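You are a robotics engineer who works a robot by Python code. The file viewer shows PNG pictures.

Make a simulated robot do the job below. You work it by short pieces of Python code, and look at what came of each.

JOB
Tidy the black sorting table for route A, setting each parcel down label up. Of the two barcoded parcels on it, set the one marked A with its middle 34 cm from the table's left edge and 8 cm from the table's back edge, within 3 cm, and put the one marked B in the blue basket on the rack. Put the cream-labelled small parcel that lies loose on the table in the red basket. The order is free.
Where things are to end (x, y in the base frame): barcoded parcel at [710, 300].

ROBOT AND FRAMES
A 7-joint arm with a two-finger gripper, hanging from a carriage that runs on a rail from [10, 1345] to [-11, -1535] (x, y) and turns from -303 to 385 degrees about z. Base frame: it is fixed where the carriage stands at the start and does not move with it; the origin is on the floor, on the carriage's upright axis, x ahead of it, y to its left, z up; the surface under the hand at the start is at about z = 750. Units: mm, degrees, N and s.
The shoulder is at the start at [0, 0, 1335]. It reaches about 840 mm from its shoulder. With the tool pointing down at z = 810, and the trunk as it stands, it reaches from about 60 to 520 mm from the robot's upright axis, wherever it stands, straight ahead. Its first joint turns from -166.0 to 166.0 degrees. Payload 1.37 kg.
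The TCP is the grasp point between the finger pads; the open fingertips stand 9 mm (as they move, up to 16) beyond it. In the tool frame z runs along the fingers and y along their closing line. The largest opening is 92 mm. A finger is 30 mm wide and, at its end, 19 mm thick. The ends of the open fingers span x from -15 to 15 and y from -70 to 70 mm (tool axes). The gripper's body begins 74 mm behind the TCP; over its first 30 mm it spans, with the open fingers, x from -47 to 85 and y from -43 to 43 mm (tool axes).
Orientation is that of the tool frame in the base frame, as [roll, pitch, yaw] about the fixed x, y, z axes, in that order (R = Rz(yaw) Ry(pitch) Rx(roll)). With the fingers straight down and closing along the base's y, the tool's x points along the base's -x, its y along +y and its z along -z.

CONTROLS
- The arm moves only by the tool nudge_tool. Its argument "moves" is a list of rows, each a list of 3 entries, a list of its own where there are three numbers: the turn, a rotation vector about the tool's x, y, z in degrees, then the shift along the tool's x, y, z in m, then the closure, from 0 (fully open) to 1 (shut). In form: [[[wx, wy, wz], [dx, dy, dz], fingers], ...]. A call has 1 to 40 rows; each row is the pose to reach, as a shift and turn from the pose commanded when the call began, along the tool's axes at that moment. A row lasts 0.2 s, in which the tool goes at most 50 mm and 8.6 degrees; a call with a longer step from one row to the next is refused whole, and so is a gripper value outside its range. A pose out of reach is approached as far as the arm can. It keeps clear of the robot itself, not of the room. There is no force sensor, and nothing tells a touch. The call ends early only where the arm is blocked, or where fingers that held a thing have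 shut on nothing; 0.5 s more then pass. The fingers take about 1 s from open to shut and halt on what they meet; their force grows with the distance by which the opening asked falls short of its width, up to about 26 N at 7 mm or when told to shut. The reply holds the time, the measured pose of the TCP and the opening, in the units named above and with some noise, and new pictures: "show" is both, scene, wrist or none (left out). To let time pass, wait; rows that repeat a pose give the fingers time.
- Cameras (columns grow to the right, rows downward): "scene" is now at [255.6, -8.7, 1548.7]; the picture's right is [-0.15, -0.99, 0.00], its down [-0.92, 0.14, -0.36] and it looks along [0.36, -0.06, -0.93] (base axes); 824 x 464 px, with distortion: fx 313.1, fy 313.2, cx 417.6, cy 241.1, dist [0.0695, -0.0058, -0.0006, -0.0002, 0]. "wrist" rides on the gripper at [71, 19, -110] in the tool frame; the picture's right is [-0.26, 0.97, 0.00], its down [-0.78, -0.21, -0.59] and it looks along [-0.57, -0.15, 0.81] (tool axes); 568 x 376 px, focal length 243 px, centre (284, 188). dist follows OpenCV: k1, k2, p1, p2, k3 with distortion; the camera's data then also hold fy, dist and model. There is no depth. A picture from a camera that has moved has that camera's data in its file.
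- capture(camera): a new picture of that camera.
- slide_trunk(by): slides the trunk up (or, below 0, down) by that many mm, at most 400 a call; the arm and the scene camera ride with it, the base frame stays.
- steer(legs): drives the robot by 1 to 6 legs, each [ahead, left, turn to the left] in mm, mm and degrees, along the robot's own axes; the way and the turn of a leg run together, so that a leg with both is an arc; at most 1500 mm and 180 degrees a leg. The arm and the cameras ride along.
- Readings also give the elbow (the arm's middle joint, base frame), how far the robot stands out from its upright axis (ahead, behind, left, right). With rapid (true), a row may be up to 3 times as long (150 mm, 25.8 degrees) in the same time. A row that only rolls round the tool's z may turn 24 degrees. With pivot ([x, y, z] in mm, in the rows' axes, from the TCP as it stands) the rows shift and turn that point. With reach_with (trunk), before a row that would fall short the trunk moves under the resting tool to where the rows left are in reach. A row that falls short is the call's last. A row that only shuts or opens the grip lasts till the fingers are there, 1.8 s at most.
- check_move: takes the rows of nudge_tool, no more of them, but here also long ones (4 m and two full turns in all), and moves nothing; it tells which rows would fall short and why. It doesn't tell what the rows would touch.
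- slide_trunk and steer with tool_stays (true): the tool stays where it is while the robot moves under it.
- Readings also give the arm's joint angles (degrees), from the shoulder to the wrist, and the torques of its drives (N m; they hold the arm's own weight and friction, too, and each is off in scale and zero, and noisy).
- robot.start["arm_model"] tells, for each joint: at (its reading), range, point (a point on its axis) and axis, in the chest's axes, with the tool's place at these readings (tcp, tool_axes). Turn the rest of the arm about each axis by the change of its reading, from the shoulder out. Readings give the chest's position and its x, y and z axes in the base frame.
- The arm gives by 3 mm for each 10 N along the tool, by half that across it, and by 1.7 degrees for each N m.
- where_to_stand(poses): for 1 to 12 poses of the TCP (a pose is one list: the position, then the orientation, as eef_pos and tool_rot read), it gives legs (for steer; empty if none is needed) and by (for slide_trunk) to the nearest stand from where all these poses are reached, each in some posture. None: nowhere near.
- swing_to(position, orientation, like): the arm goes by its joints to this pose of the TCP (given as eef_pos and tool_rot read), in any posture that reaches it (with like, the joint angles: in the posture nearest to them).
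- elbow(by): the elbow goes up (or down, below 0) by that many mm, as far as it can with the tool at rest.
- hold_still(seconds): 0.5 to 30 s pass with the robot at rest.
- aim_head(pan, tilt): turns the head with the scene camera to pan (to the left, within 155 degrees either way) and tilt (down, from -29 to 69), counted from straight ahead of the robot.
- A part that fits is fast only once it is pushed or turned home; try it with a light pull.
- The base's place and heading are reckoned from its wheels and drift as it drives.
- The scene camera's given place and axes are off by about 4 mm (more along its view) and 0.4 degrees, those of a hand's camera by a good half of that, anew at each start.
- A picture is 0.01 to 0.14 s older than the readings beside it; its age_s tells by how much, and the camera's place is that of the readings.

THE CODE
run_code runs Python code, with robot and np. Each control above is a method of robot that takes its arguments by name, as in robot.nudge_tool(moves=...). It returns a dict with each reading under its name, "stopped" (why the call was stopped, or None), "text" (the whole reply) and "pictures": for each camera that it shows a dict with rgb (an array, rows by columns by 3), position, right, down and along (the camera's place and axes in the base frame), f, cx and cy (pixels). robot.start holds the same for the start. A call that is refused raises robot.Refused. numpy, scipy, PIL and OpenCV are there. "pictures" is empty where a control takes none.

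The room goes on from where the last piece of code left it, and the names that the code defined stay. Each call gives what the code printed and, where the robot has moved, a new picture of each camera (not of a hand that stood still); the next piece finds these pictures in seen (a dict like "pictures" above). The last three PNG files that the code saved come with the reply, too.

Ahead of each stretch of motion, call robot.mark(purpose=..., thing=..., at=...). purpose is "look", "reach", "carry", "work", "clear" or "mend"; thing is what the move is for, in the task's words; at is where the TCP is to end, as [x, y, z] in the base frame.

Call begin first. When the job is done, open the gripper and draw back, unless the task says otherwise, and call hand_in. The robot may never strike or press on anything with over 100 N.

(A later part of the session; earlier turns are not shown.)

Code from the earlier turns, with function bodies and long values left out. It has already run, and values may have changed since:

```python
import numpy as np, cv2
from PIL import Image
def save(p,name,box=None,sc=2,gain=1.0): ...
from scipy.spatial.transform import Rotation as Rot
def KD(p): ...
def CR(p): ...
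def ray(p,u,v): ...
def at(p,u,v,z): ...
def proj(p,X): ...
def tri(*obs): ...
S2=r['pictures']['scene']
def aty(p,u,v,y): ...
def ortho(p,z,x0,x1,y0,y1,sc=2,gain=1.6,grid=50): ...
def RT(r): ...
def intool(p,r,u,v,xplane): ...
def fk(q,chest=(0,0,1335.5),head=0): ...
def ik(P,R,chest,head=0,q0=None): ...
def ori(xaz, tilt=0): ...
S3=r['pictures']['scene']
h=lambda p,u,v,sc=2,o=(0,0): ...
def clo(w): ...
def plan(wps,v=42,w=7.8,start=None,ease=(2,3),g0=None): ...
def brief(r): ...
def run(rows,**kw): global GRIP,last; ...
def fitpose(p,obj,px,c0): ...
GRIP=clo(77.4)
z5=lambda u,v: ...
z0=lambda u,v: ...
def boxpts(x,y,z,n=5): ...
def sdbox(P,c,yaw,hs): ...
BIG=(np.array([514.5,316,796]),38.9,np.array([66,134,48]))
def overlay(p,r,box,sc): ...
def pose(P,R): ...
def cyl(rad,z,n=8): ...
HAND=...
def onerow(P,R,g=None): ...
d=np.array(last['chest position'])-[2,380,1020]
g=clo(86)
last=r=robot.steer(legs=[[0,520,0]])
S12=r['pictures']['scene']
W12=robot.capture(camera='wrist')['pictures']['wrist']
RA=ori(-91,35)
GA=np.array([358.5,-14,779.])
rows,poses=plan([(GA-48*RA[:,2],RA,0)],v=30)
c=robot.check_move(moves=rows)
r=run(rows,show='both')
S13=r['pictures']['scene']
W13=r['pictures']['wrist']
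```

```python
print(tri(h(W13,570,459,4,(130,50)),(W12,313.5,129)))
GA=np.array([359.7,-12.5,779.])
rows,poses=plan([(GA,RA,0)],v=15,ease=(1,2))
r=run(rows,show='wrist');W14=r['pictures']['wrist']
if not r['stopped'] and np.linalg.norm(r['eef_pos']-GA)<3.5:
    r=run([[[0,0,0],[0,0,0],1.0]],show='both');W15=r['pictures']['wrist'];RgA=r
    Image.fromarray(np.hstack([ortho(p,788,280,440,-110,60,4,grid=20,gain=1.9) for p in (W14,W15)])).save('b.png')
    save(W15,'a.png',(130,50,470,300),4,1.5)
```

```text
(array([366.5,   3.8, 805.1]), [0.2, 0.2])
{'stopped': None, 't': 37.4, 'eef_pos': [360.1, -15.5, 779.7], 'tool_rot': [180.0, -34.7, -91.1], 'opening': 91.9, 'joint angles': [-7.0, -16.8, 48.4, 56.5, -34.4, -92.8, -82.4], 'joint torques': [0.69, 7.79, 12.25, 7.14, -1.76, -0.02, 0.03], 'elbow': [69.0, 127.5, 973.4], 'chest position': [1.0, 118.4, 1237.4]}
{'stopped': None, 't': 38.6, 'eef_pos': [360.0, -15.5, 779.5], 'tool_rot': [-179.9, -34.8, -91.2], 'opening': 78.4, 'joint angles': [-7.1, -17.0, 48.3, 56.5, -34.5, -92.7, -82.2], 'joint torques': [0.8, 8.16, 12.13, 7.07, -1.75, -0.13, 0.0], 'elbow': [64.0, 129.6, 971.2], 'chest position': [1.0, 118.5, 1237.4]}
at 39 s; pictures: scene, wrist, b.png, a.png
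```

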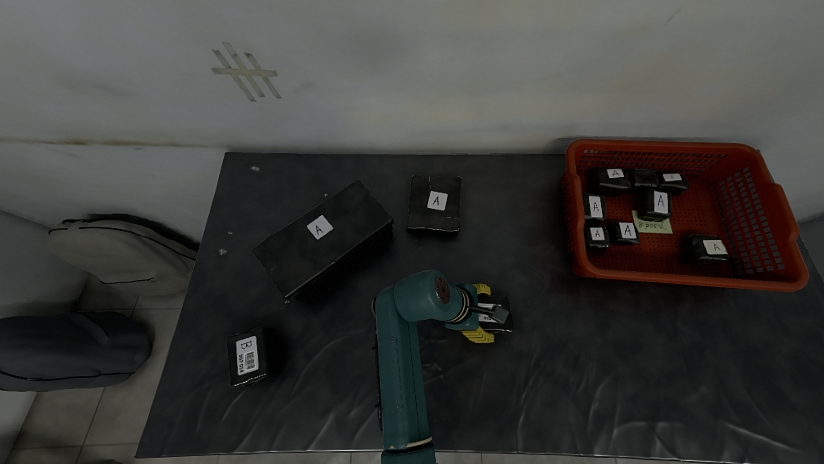

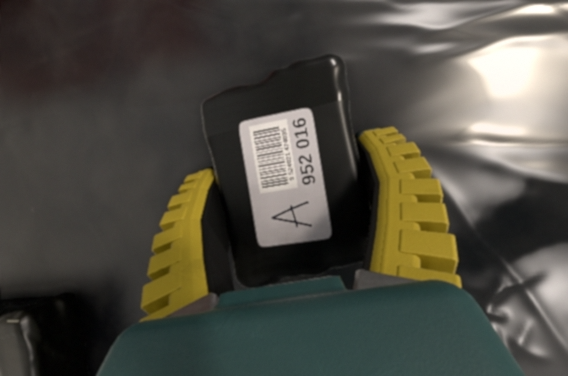

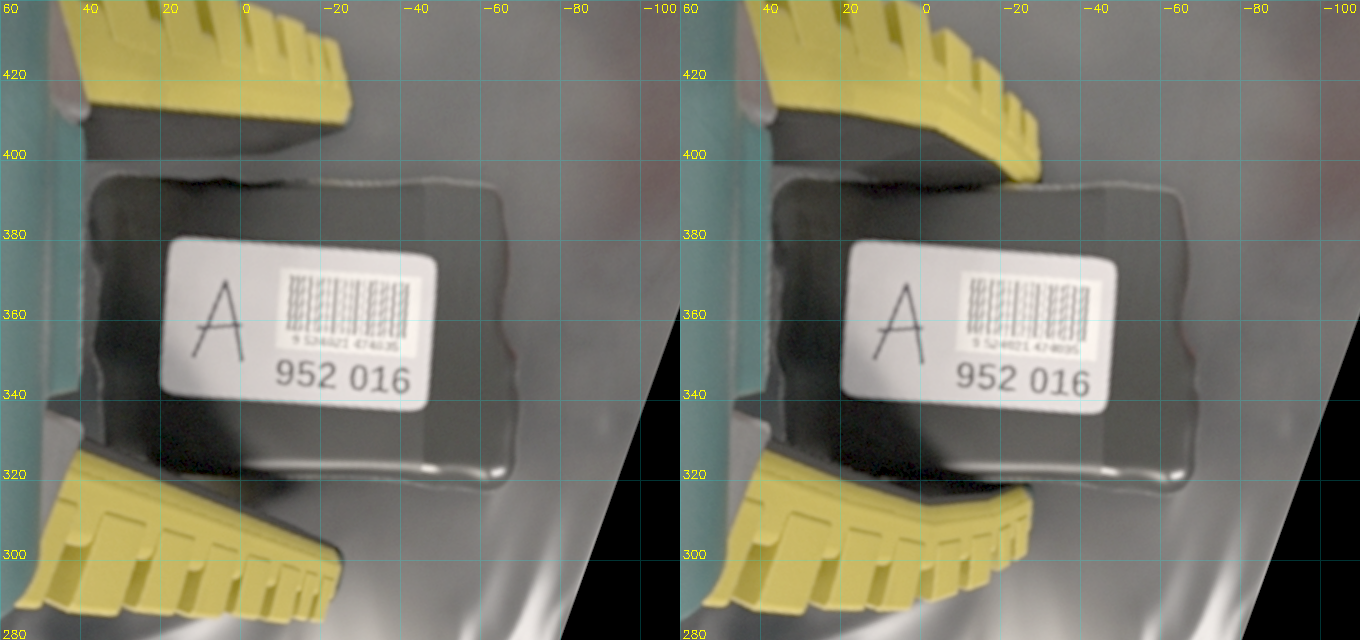

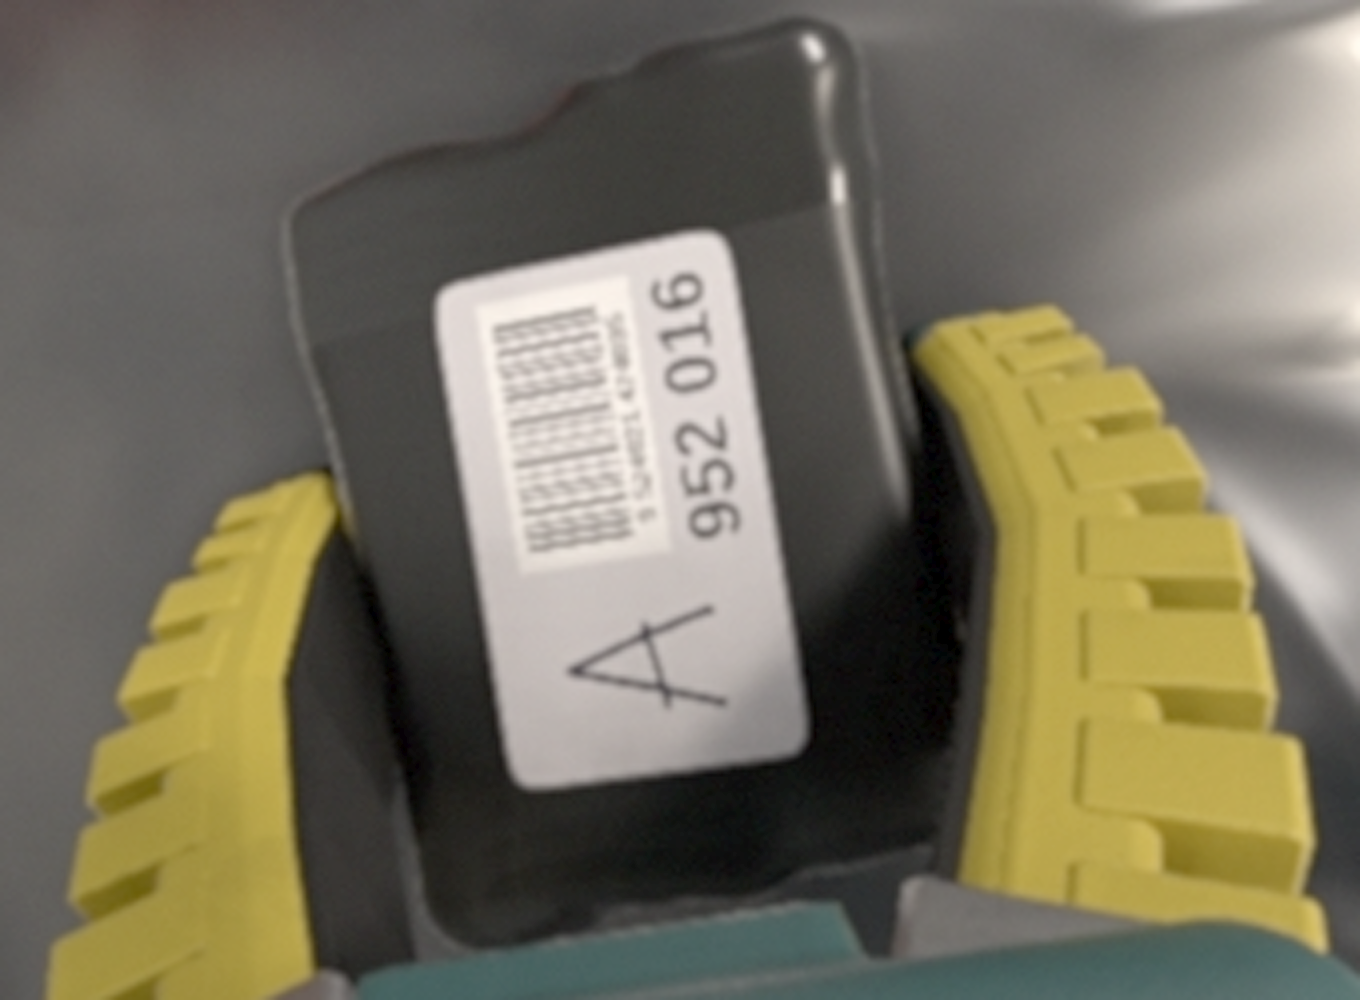

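```python
RP=ori(-32,34.8)
rows,poses=plan([([375,-12,850],ori(-86,34.8),1),([480,12,912],ori(-65,34.8),1),([670,52,915],RP,1)],v=38,w=6)
c=robot.check_move(moves=rows);print(len(rows),c['text'])
print([round(sdbox(HAND@R.T+p,*BIG).min()) for p,R in poses])
if 'every row' in c['text']:
    robot.mark(purpose="carry",thing="barcoded parcel marked A",at=[712,306,779])
    r=run(rows,show='wrist');W16=r['pictures']['wrist']
    if not r['stopped'] and r['opening']>70:
        last=r=robot.steer(legs=[[0,255,0]]);brief(r);S17=r['pictures']['scene']
        save(S17,'a.png',(250,60,600,330),4,1.6)
```

```text
14 every row is in reach
[175, 179, 185, 175, 158, 142, 129, 121, 121, 124, 124, 129, 134, 136]
{'stopped': None, 't': 41.9, 'eef_pos': [668.5, 54.1, 915.7], 'tool_rot': [179.9, -34.9, -31.9], 'opening': 78.4, 'joint angles': [-6.1, 43.3, 27.8, 19.3, -23.1, -63.5, -136.7], 'joint torques': [1.01, 19.33, 16.09, 8.46, -1.65, 0.83, 0.06], 'elbow': [266.1, 148.8, 1103.5], 'chest position': [0.9, 118.4, 1237.4]}
{'stopped': None, 't': 44.0, 'eef_pos': [669.4, 307.3, 914.0], 'tool_rot': [-180.0, -35.0, -32.2], 'opening': 78.4, 'joint angles': [-6.1, 43.2, 27.8, 19.4, -23.1, -63.5, -136.7], 'joint torques': [0.69, 19.63, 15.6, 8.11, -1.78, 0.67, 0.05], 'elbow': [269.2, 404.4, 1106.9], 'chest position': [2.8, 374.4, 1237.2]}
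at 44 s; pictures: scene, wrist, a.png
```

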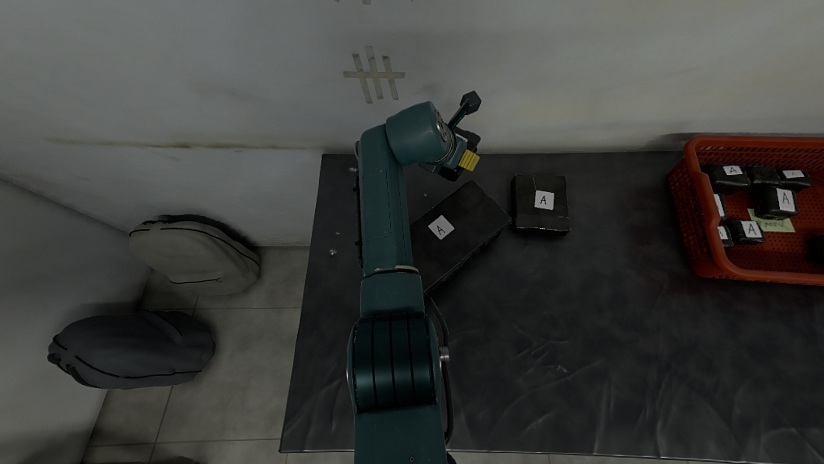

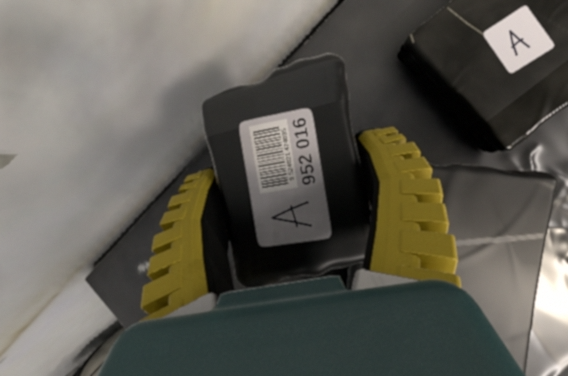

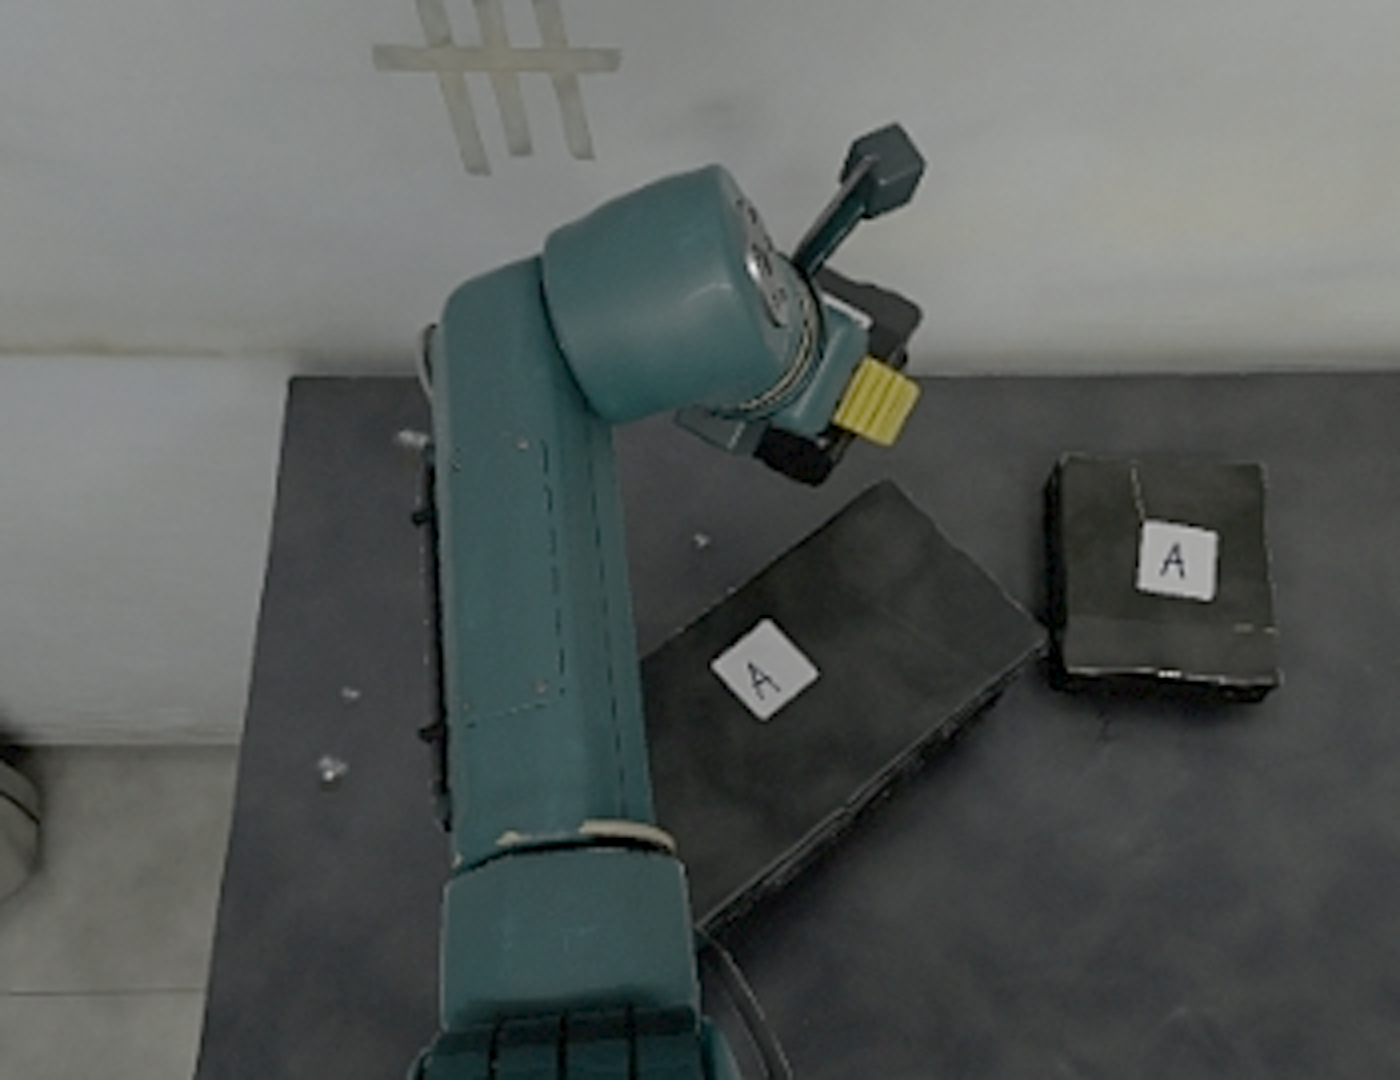

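```python
W17=seen['wrist']
z17=lambda u,v:h(S17,u,v,4,(250,60))
print('BL',at(*z17(290,378),749),at(S13,225,152,749),at(W17,86,279,749),'back',at(*z17(960,372),749),at(W17,335,5,749))
print('big corner',tri(z17(887,480),z5(752,240)),tri(z17(887,480),(S13,359,180.5)))
Image.fromarray(np.hstack([ortho(p,843,480,800,130,450,2,grid=20,gain=1.7) for p in (S17,W17)])).save('a.png')
save(W17,'b.png',None,2.5,1.5)
print(robot.check_move(moves=[onerow([713,307,885],RP)])['text'])
for cz in (1050,1030,1010):
    ch=(2.8,374.4,cz)
    for z in (880,779):
        q,e=ik(np.array([713,307,z]),RP,ch,q0=last['joint angles']);print(cz,z,q,round(e,1),fk(q,ch)[2][2:6,2])
print([ (P,round(sdbox(HAND@RP.T+P,*BIG).min())) for P in ([710,300,779],[713,307,779],[715,310,779])])
```

```text
BL [782.6 624.7 749. ] [783.6 622.1 749. ] [787.6 628.7 749. ] back [785.6 177.3 749. ] [789.6 139.1 749. ]
big corner (array([643. , 250.3, 843.6]), [0.0, 0.0]) (array([643.7, 249.8, 840.7]), [0.9, 0.9])
would fall short: row 1 (row 1: the arm is stretched; short by 18.0 mm and 0.0 degrees; the last pose is in reach with the trunk moved by -50.0 mm; with reach_with the robot looks for a place from which the rows are in reach)
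1050 880 [  -5.4   76.1    9.9   11.7  -21.6  -70.1 -140.3] 0.0 [1012.7 1036.8 1014.6 1063.1]
1050 779 [  -5.3   76.2   -4.3   13.3  -23.9  -58.5 -135. ] 0.0 [1012.7  997.5  954.6  962.1]
1030 880 [  -5.4   78.9    8.8   11.6  -21.4  -71.7 -140.9] 0.0 [ 999.9 1028.9 1009.3 1063.1]
1030 779 [  -5.3   73.     3.1   12.4  -23.1  -61.6 -136.5] 0.0 [984.5 981.1 943.6 962.1]
1010 880 [  -5.4   82.5    6.6   11.6  -21.2  -72.9 -141.4] 0.0 [ 989.6 1022.2 1005.  1063.1]
1010 779 [  -5.3   72.3    6.8   12.2  -22.6  -64.2 -137.7] 0.0 [962.7 967.7 934.6 962.1]
[([710, 300, 779], 9), ([713, 307, 779], 15), ([715, 310, 779], 18)]
at 44 s; pictures: scene, wrist, a.png, b.png
```

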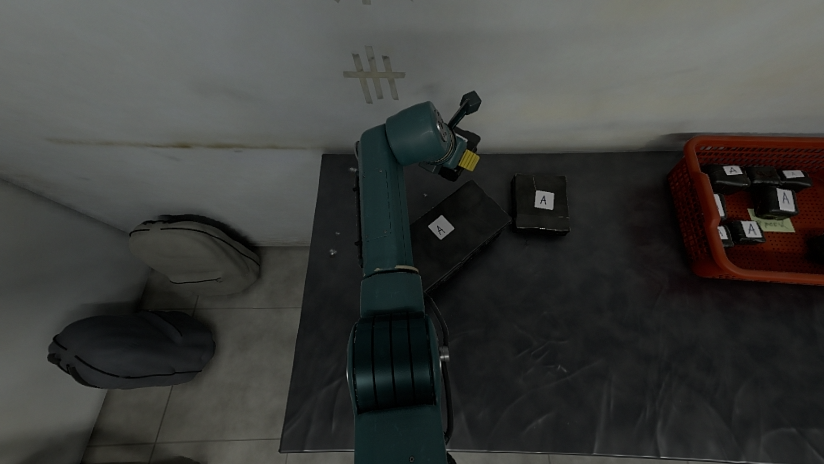

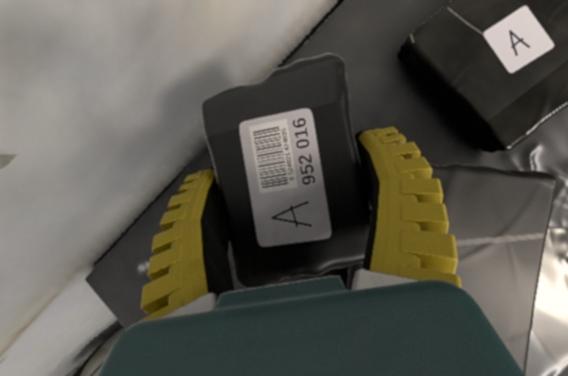

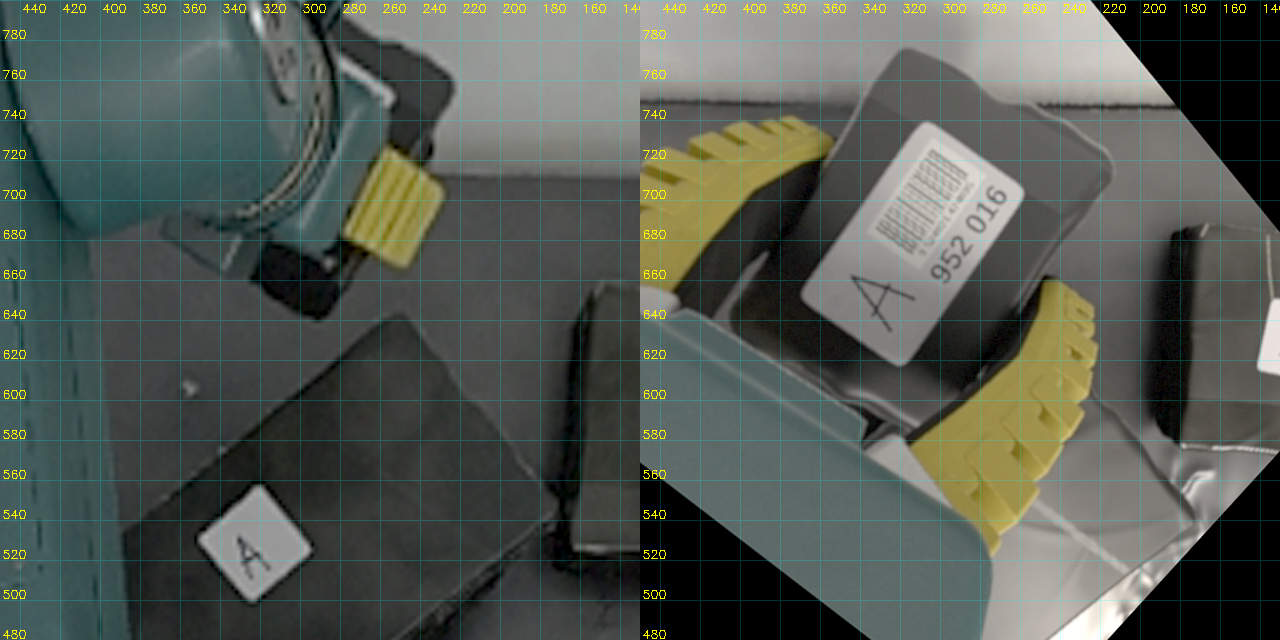

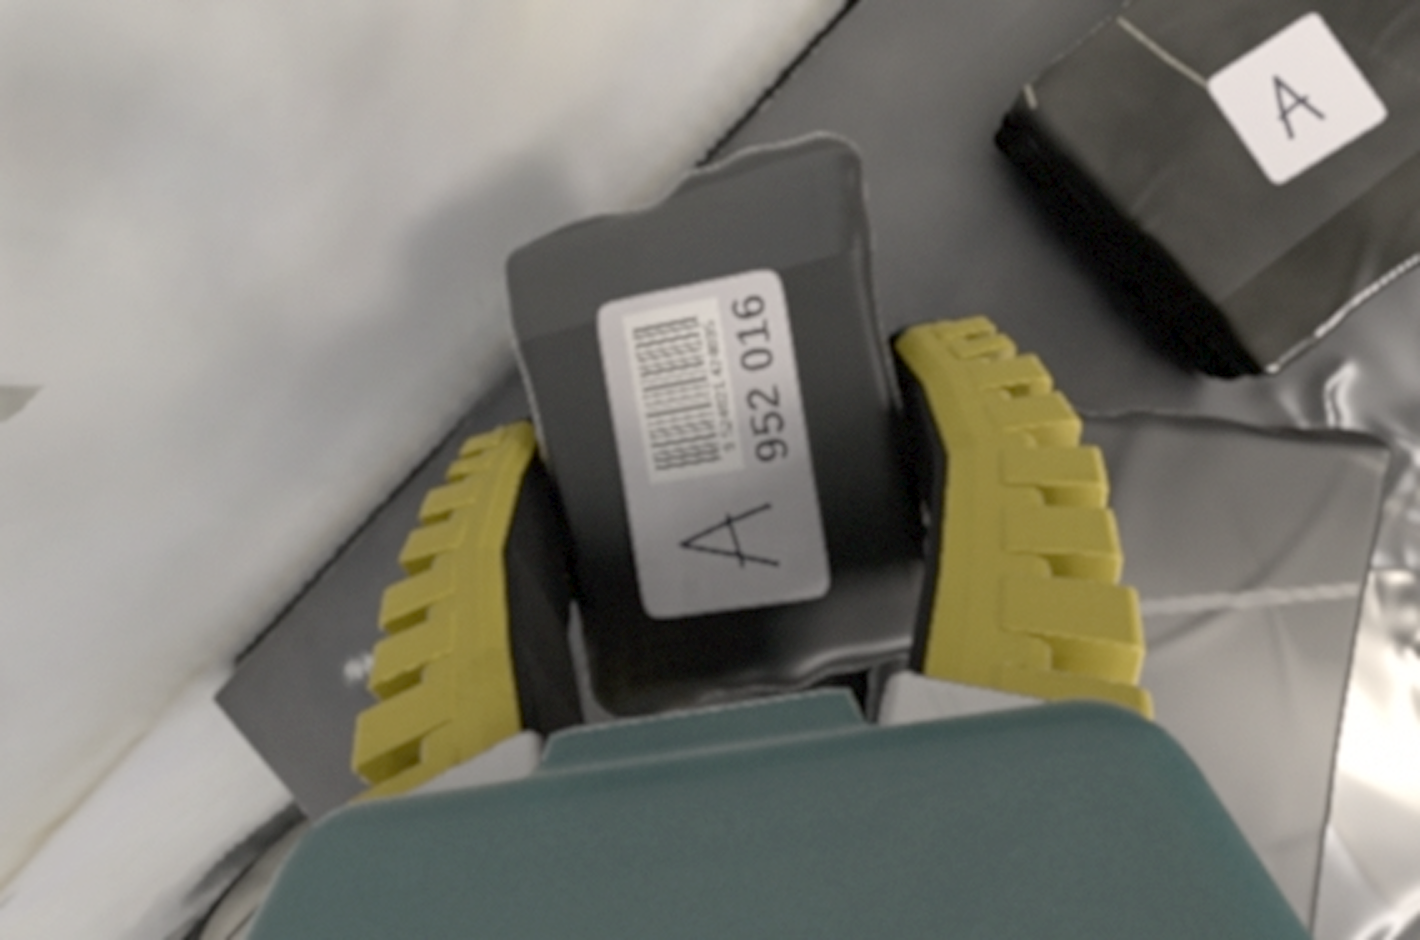

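```python
robot.mark(purpose="carry",thing="barcoded parcel marked A",at=[711,302,779])
last=r=robot.slide_trunk(by=-195,tool_stays=True);brief(r)
rows,poses=plan([([706,303,885],RP,1),([712,302,822],RP,1)],v=24)
c=robot.check_move(moves=rows+[onerow([711,302,779],RP)]);print(len(rows),c['text'])
if 'every row' in c['text'] and not r['stopped']:
    r=run(rows,show='both');S18=r['pictures']['scene'];W18=r['pictures']['wrist']
    save(S18,'a.png',(300,0,650,260),4,1.6);save(W18,'b.png',None,2.5,1.5)
```

```text
{'stopped': None, 't': 48.9, 'eef_pos': [669.3, 308.9, 916.3], 'tool_rot': [-180.0, -35.0, -32.2], 'opening': 78.4, 'joint angles': [-6.2, 44.4, 32.3, 24.8, -21.5, -73.9, -141.1], 'joint torques': [0.76, 19.82, 15.26, 7.77, -1.72, 0.69, 0.03], 'elbow': [268.5, 402.8, 1055.3], 'chest position': [2.2, 376.5, 1166.4]}
8 would fall short: row 5, 6, 7, 8, 9 (row 5: the arm is stretched; short by 11.0 mm and 0.0 degrees; the last pose is in reach with the trunk moved by -100.0 mm; with reach_with the robot looks for a place from which the rows are in reach)
at 49 s; pictures: scene, wrist
```

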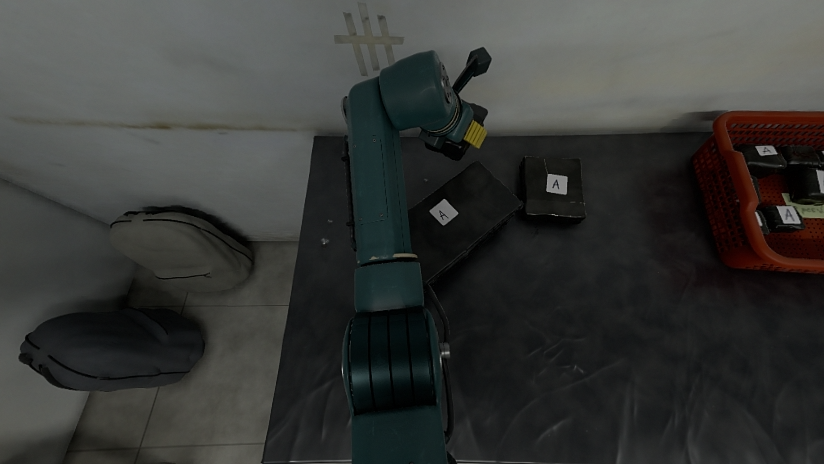

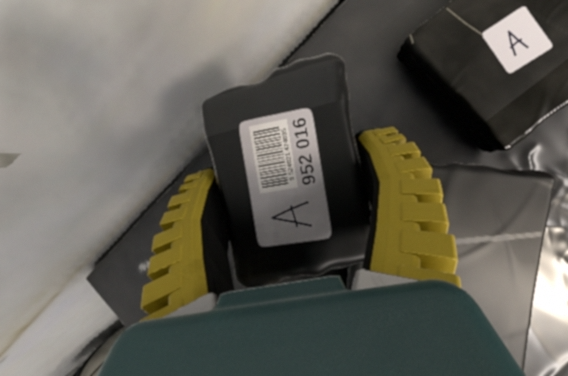

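```python
print(last['text'])
rows,poses=plan([([712,302,908],RP,1)],v=20,ease=(1,1))
c=robot.check_move(moves=rows);print(len(rows),c['text'])
if 'every row' in c['text']:
    r=run(rows)
    last=r=robot.slide_trunk(by=-105);print(r['text'])
    S18=robot.capture(camera='scene')['pictures']['scene'];W18=robot.capture(camera='wrist')['pictures']['wrist']
    save(S18,'a.png',(300,0,650,260),4,1.6);save(W18,'b.png',None,2.5,1.5)
```

```text
t: 48.9
eef_pos: [669.3, 308.9, 916.3]
tool_rot: [-180.0, -35.0, -32.2]
opening: 78.4
joint angles: [-6.2, 44.4, 32.3, 24.8, -21.5, -73.9, -141.1]
joint torques: [0.76, 19.82, 15.26, 7.77, -1.72, 0.69, 0.03]
elbow: [268.5, 402.8, 1055.3]
out of reach, approached as far as the arm can: row 1
trunk travel left (down, up): [-206.0, 454.0]
robot x, y, heading: [1.7, 376.4, -0.2]
stands out: [712.0, 94.0, 110.0, 119.0]
chest position: [2.2, 376.5, 1166.4]
chest axes: [[1.0, -0.0066, -0.0001], [0.0066, 1.0, 0.0], [0.0001, 0.0, 1.0]]
head pan, tilt: [0.0, 68.7]
4 every row is in reach
{'stopped': None, 't': 50.3, 'eef_pos': [712.3, 300.5, 906.7], 'tool_rot': [-180.0, -35.0, -32.2], 'opening': 78.4, 'joint angles': [-5.0, 73.0, 3.0, 10.9, -23.3, -59.9, -136.2], 'joint torques': [0.78, 22.13, 15.62, 8.04, -1.62, 0.65, -0.02], 'elbow': [310.4, 399.6, 1117.1], 'chest position': [1.5, 375.1, 1165.9]}
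t: 52.2
eef_pos: [713.2, 300.2, 803.6]
tool_rot: [-180.0, -35.0, -32.2]
opening: 78.4
joint angles: [-5.0, 74.3, -0.5, 13.3, -23.3, -60.1, -136.3]
joint torques: [0.82, 21.55, 15.62, 7.77, -1.69, 0.85, 0.03]
elbow: [310.5, 402.4, 1011.8]
trunk travel left (down, up): [-101.0, 559.0]
robot x, y, heading: [1.7, 376.4, -0.2]
stands out: [755.0, 94.0, 110.0, 125.0]
chest position: [2.4, 376.1, 1065.1]
chest axes: [[1.0, -0.0066, 0.0], [0.0066, 1.0, 0.0], [0.0, 0.0, 1.0]]
head pan, tilt: [0.0, 68.7]
at 52 s; pictures: scene, wrist, a.png, b.png
```

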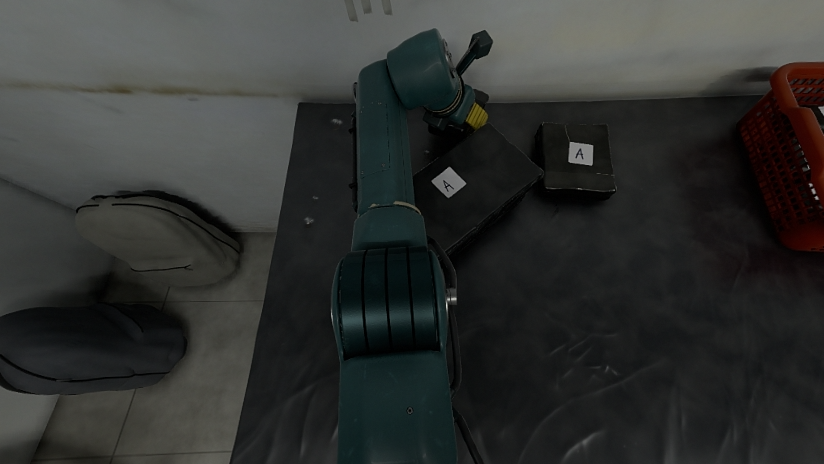

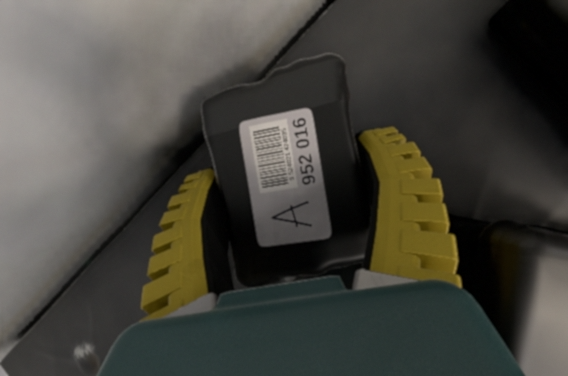

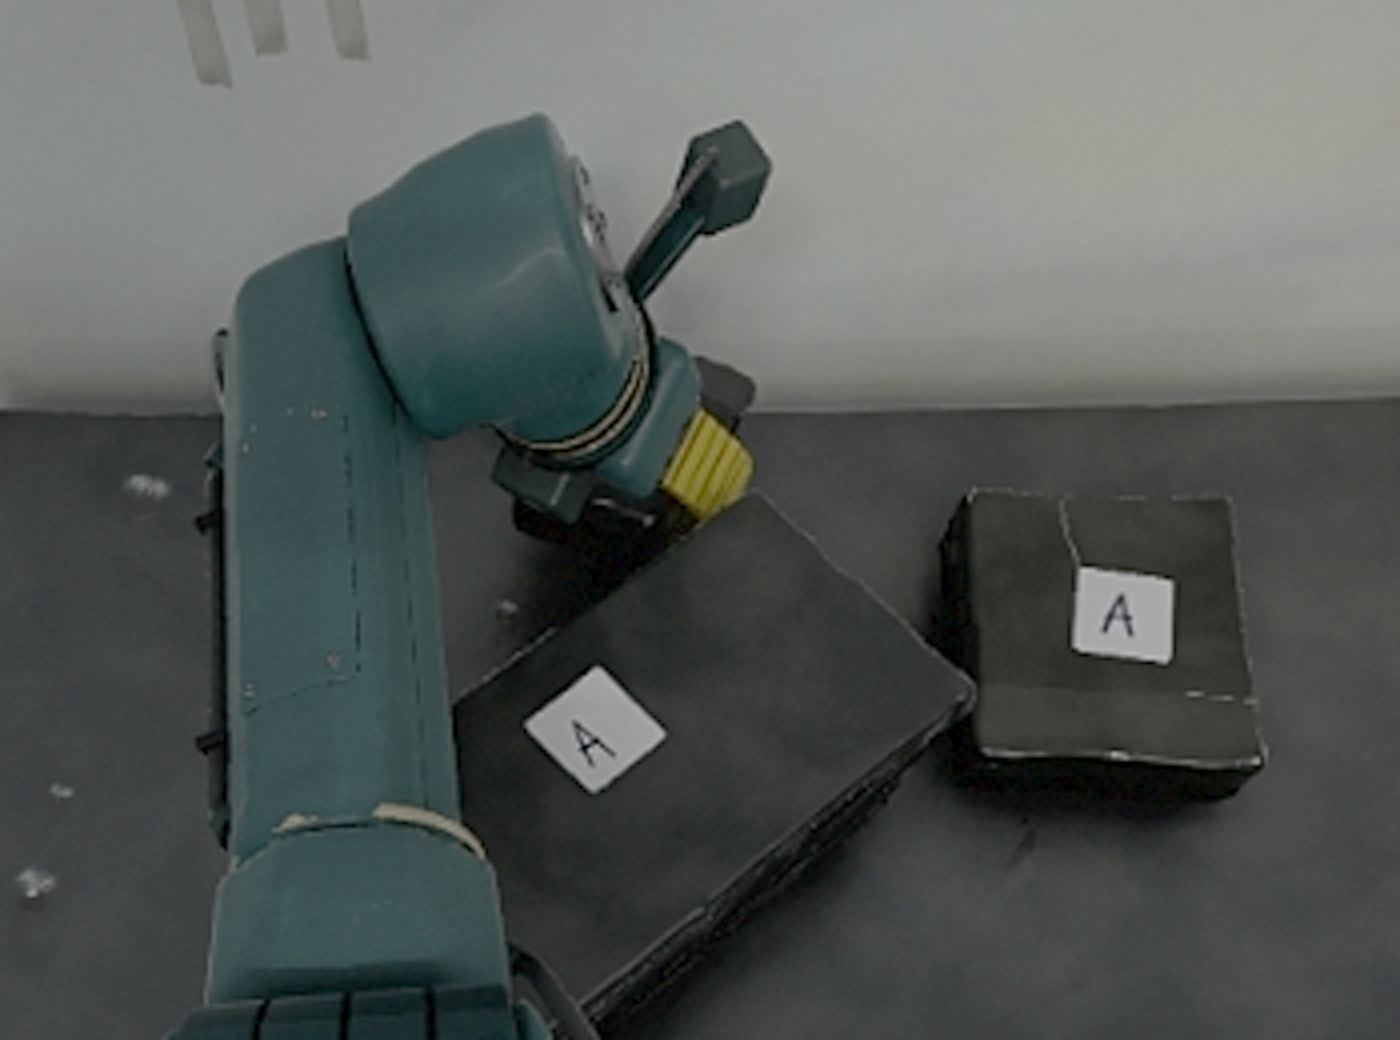

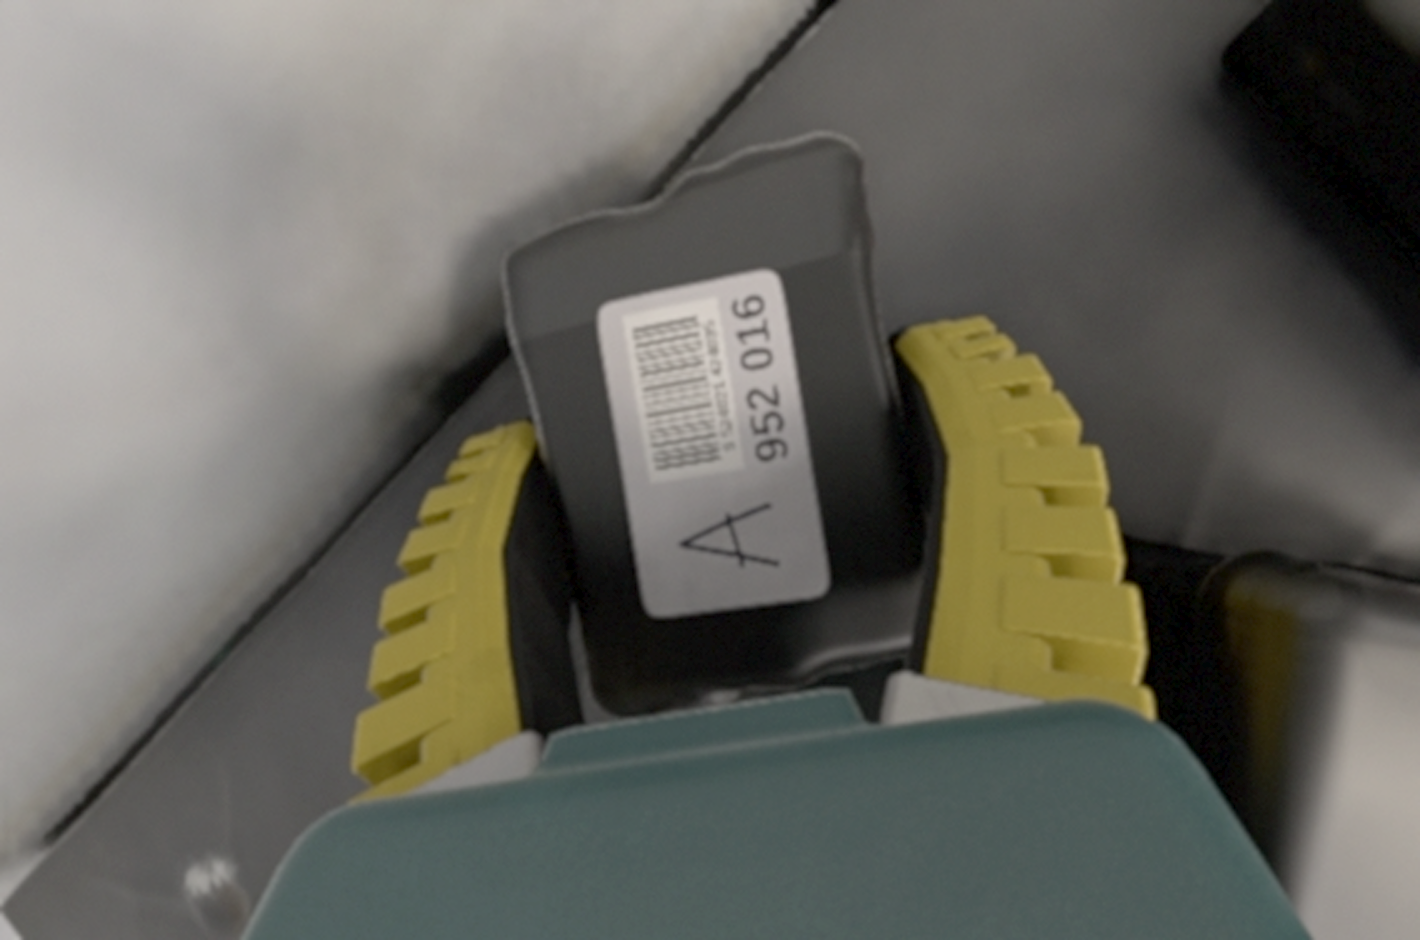

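```python
rows,poses=plan([([712,302,778.5],RT(last),1)],v=10,ease=(0,1))
c=robot.check_move(moves=rows);print(len(rows),c['text'])
if 'every row' in c['text']:
    r=run(rows,show='both');S19=r['pictures']['scene'];W19=r['pictures']['wrist']
    save(S19,'a.png',(300,0,650,260),4,1.6);save(W19,'b.png',None,2.5,1.5)
```

```text
4 every row is in reach
{'stopped': None, 't': 53.2, 'eef_pos': [712.2, 302.6, 778.5], 'tool_rot': [-179.9, -34.9, -32.2], 'opening': 78.4, 'joint angles': [-5.2, 75.1, -4.2, 13.5, -24.0, -57.5, -134.8], 'joint torques': [1.0, 20.08, 14.67, 7.07, -1.45, 0.52, 0.0], 'elbow': [309.7, 399.5, 999.9], 'chest position': [3.5, 376.2, 1058.8]}
at 53 s; pictures: scene, wrist, a.png, b.png
```

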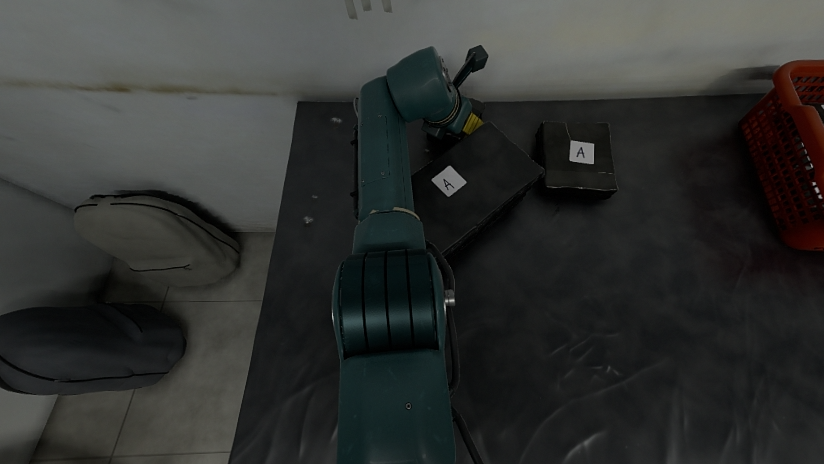

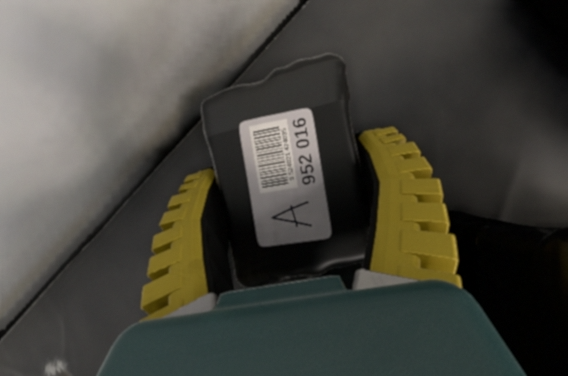

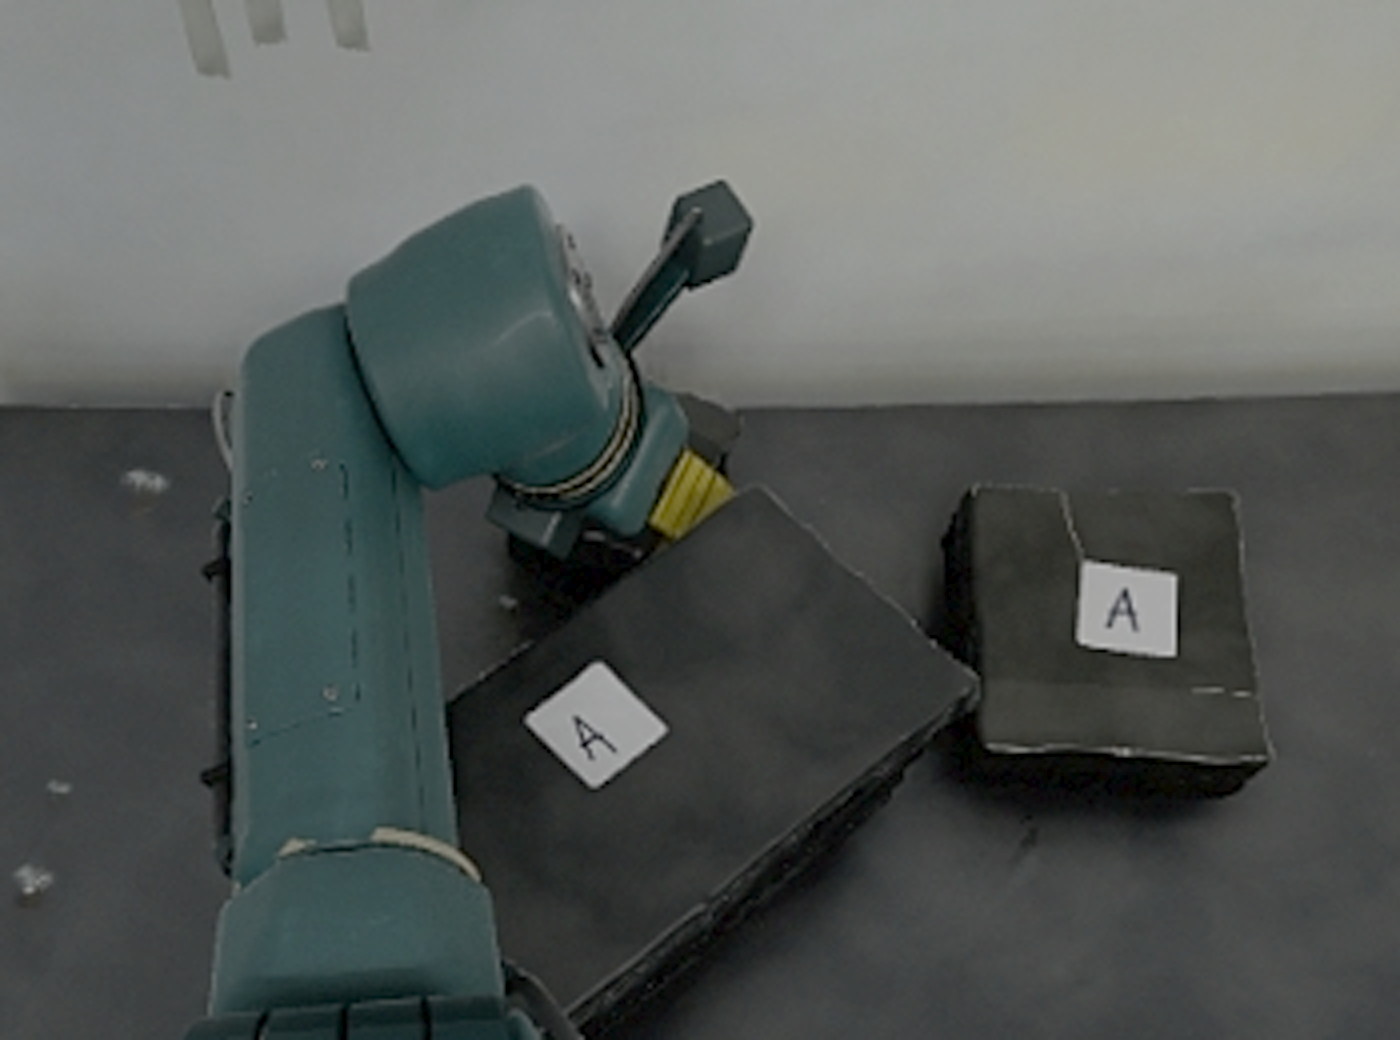

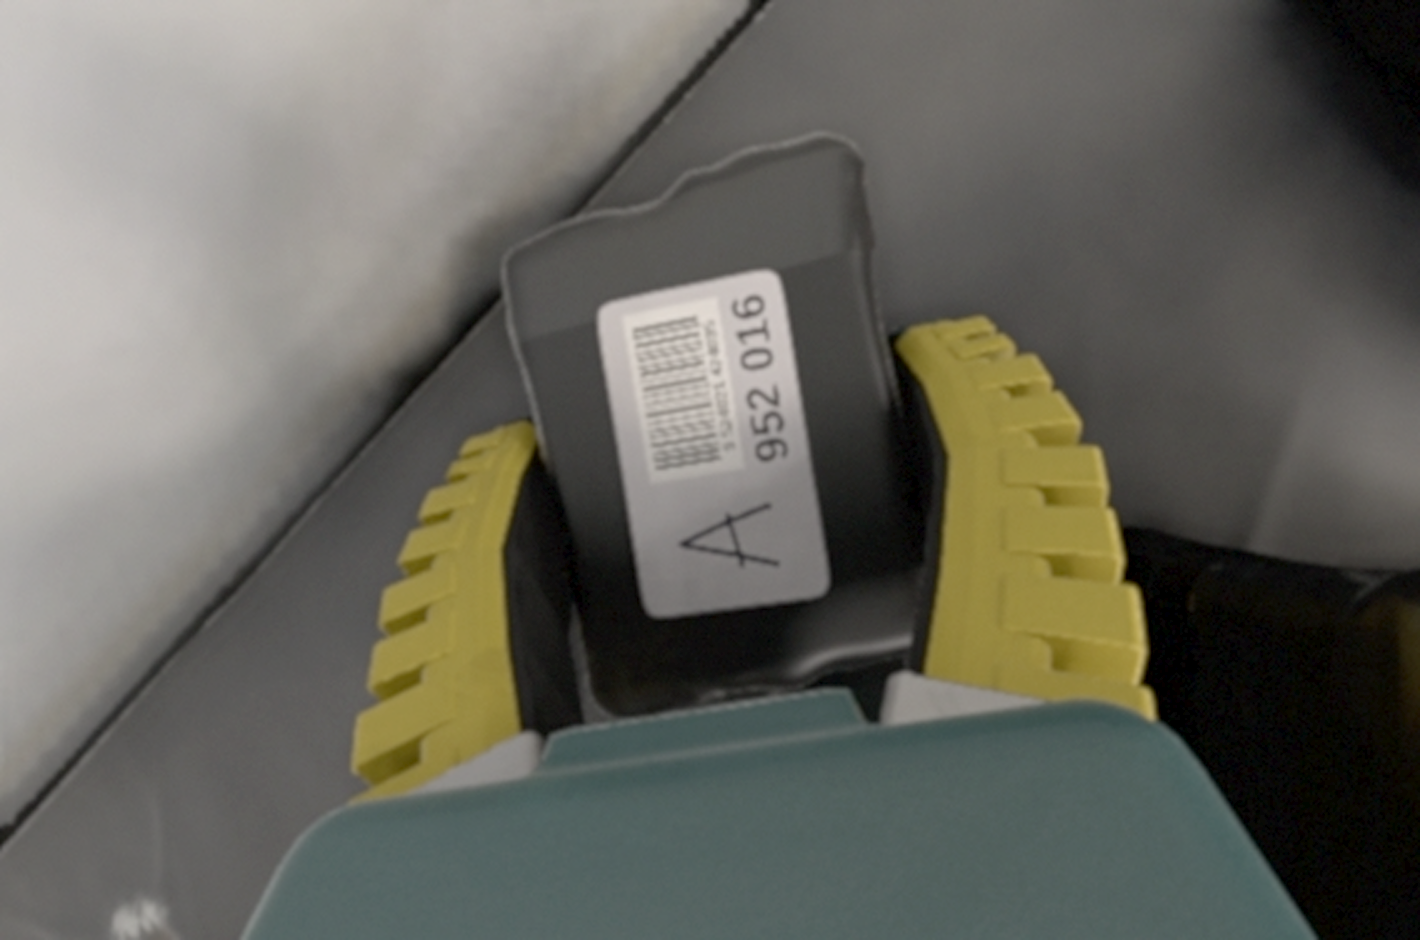

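```python
robot.mark(purpose="clear",thing="barcoded parcel marked A",at=[712,302,950])
r=run([[[0,0,0],[0,0,0],0.0]])
if r['opening']>87:
    last=r=robot.slide_trunk(by=175);brief(r)
W20=robot.capture(camera='wrist')['pictures']['wrist']
Image.fromarray(np.hstack([ortho(W20,788,620,800,200,400,3,grid=20)]+[ortho(p,805,195,375,370,530,3,grid=20,gain=1.9) for p in (S2,S13)])).save('a.png')
zb=lambda u,v:h(S2,u,v,7,(270,70))
print('B',tri((S13,245.5,345),z5(45,1010)),tri((S13,245.5,345),(S2,473.5,357.5)))
print('basket bottom',at(*zb(187,512),885),at(*zb(640,612),885),at(*zb(835,440),885))
Image.fromarray(np.hstack([np.rot90(ortho(S2,z,-600,0,1120,1620,1.3,grid=50),-1) for z in (935,990)])).save('b.png')
```

```text
{'stopped': None, 't': 53.8, 'eef_pos': [710.6, 302.8, 778.3], 'tool_rot': [179.9, -34.5, -32.1], 'opening': 92.0, 'joint angles': [-5.2, 77.2, -7.0, 13.1, -24.0, -56.9, -134.6], 'joint torques': [0.71, 20.66, 15.07, 7.75, -1.57, 0.54, 0.01], 'elbow': [308.1, 398.7, 1006.9], 'chest position': [3.3, 376.1, 1058.7]}
{'stopped': None, 't': 56.7, 'eef_pos': [711.8, 302.7, 951.7], 'tool_rot': [179.9, -34.5, -32.1], 'opening': 92.0, 'joint angles': [-5.1, 76.8, -4.9, 11.4, -24.0, -56.9, -134.6], 'joint torques': [0.88, 20.73, 15.2, 7.65, -1.47, 0.53, -0.02], 'elbow': [311.9, 401.7, 1178.5], 'chest position': [2.6, 374.9, 1230.6]}
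B (array([298.1, 451.8, 799.7]), [1.0, 1.0]) (array([294.7, 428.4, 849. ]), [1.7, 1.7])
basket bottom [-463.  1343.7  885. ] [-152.8 1254.9  885. ] [ -69.1 1486.6  885. ]
at 57 s; pictures: scene, wrist, a.png, b.png
```

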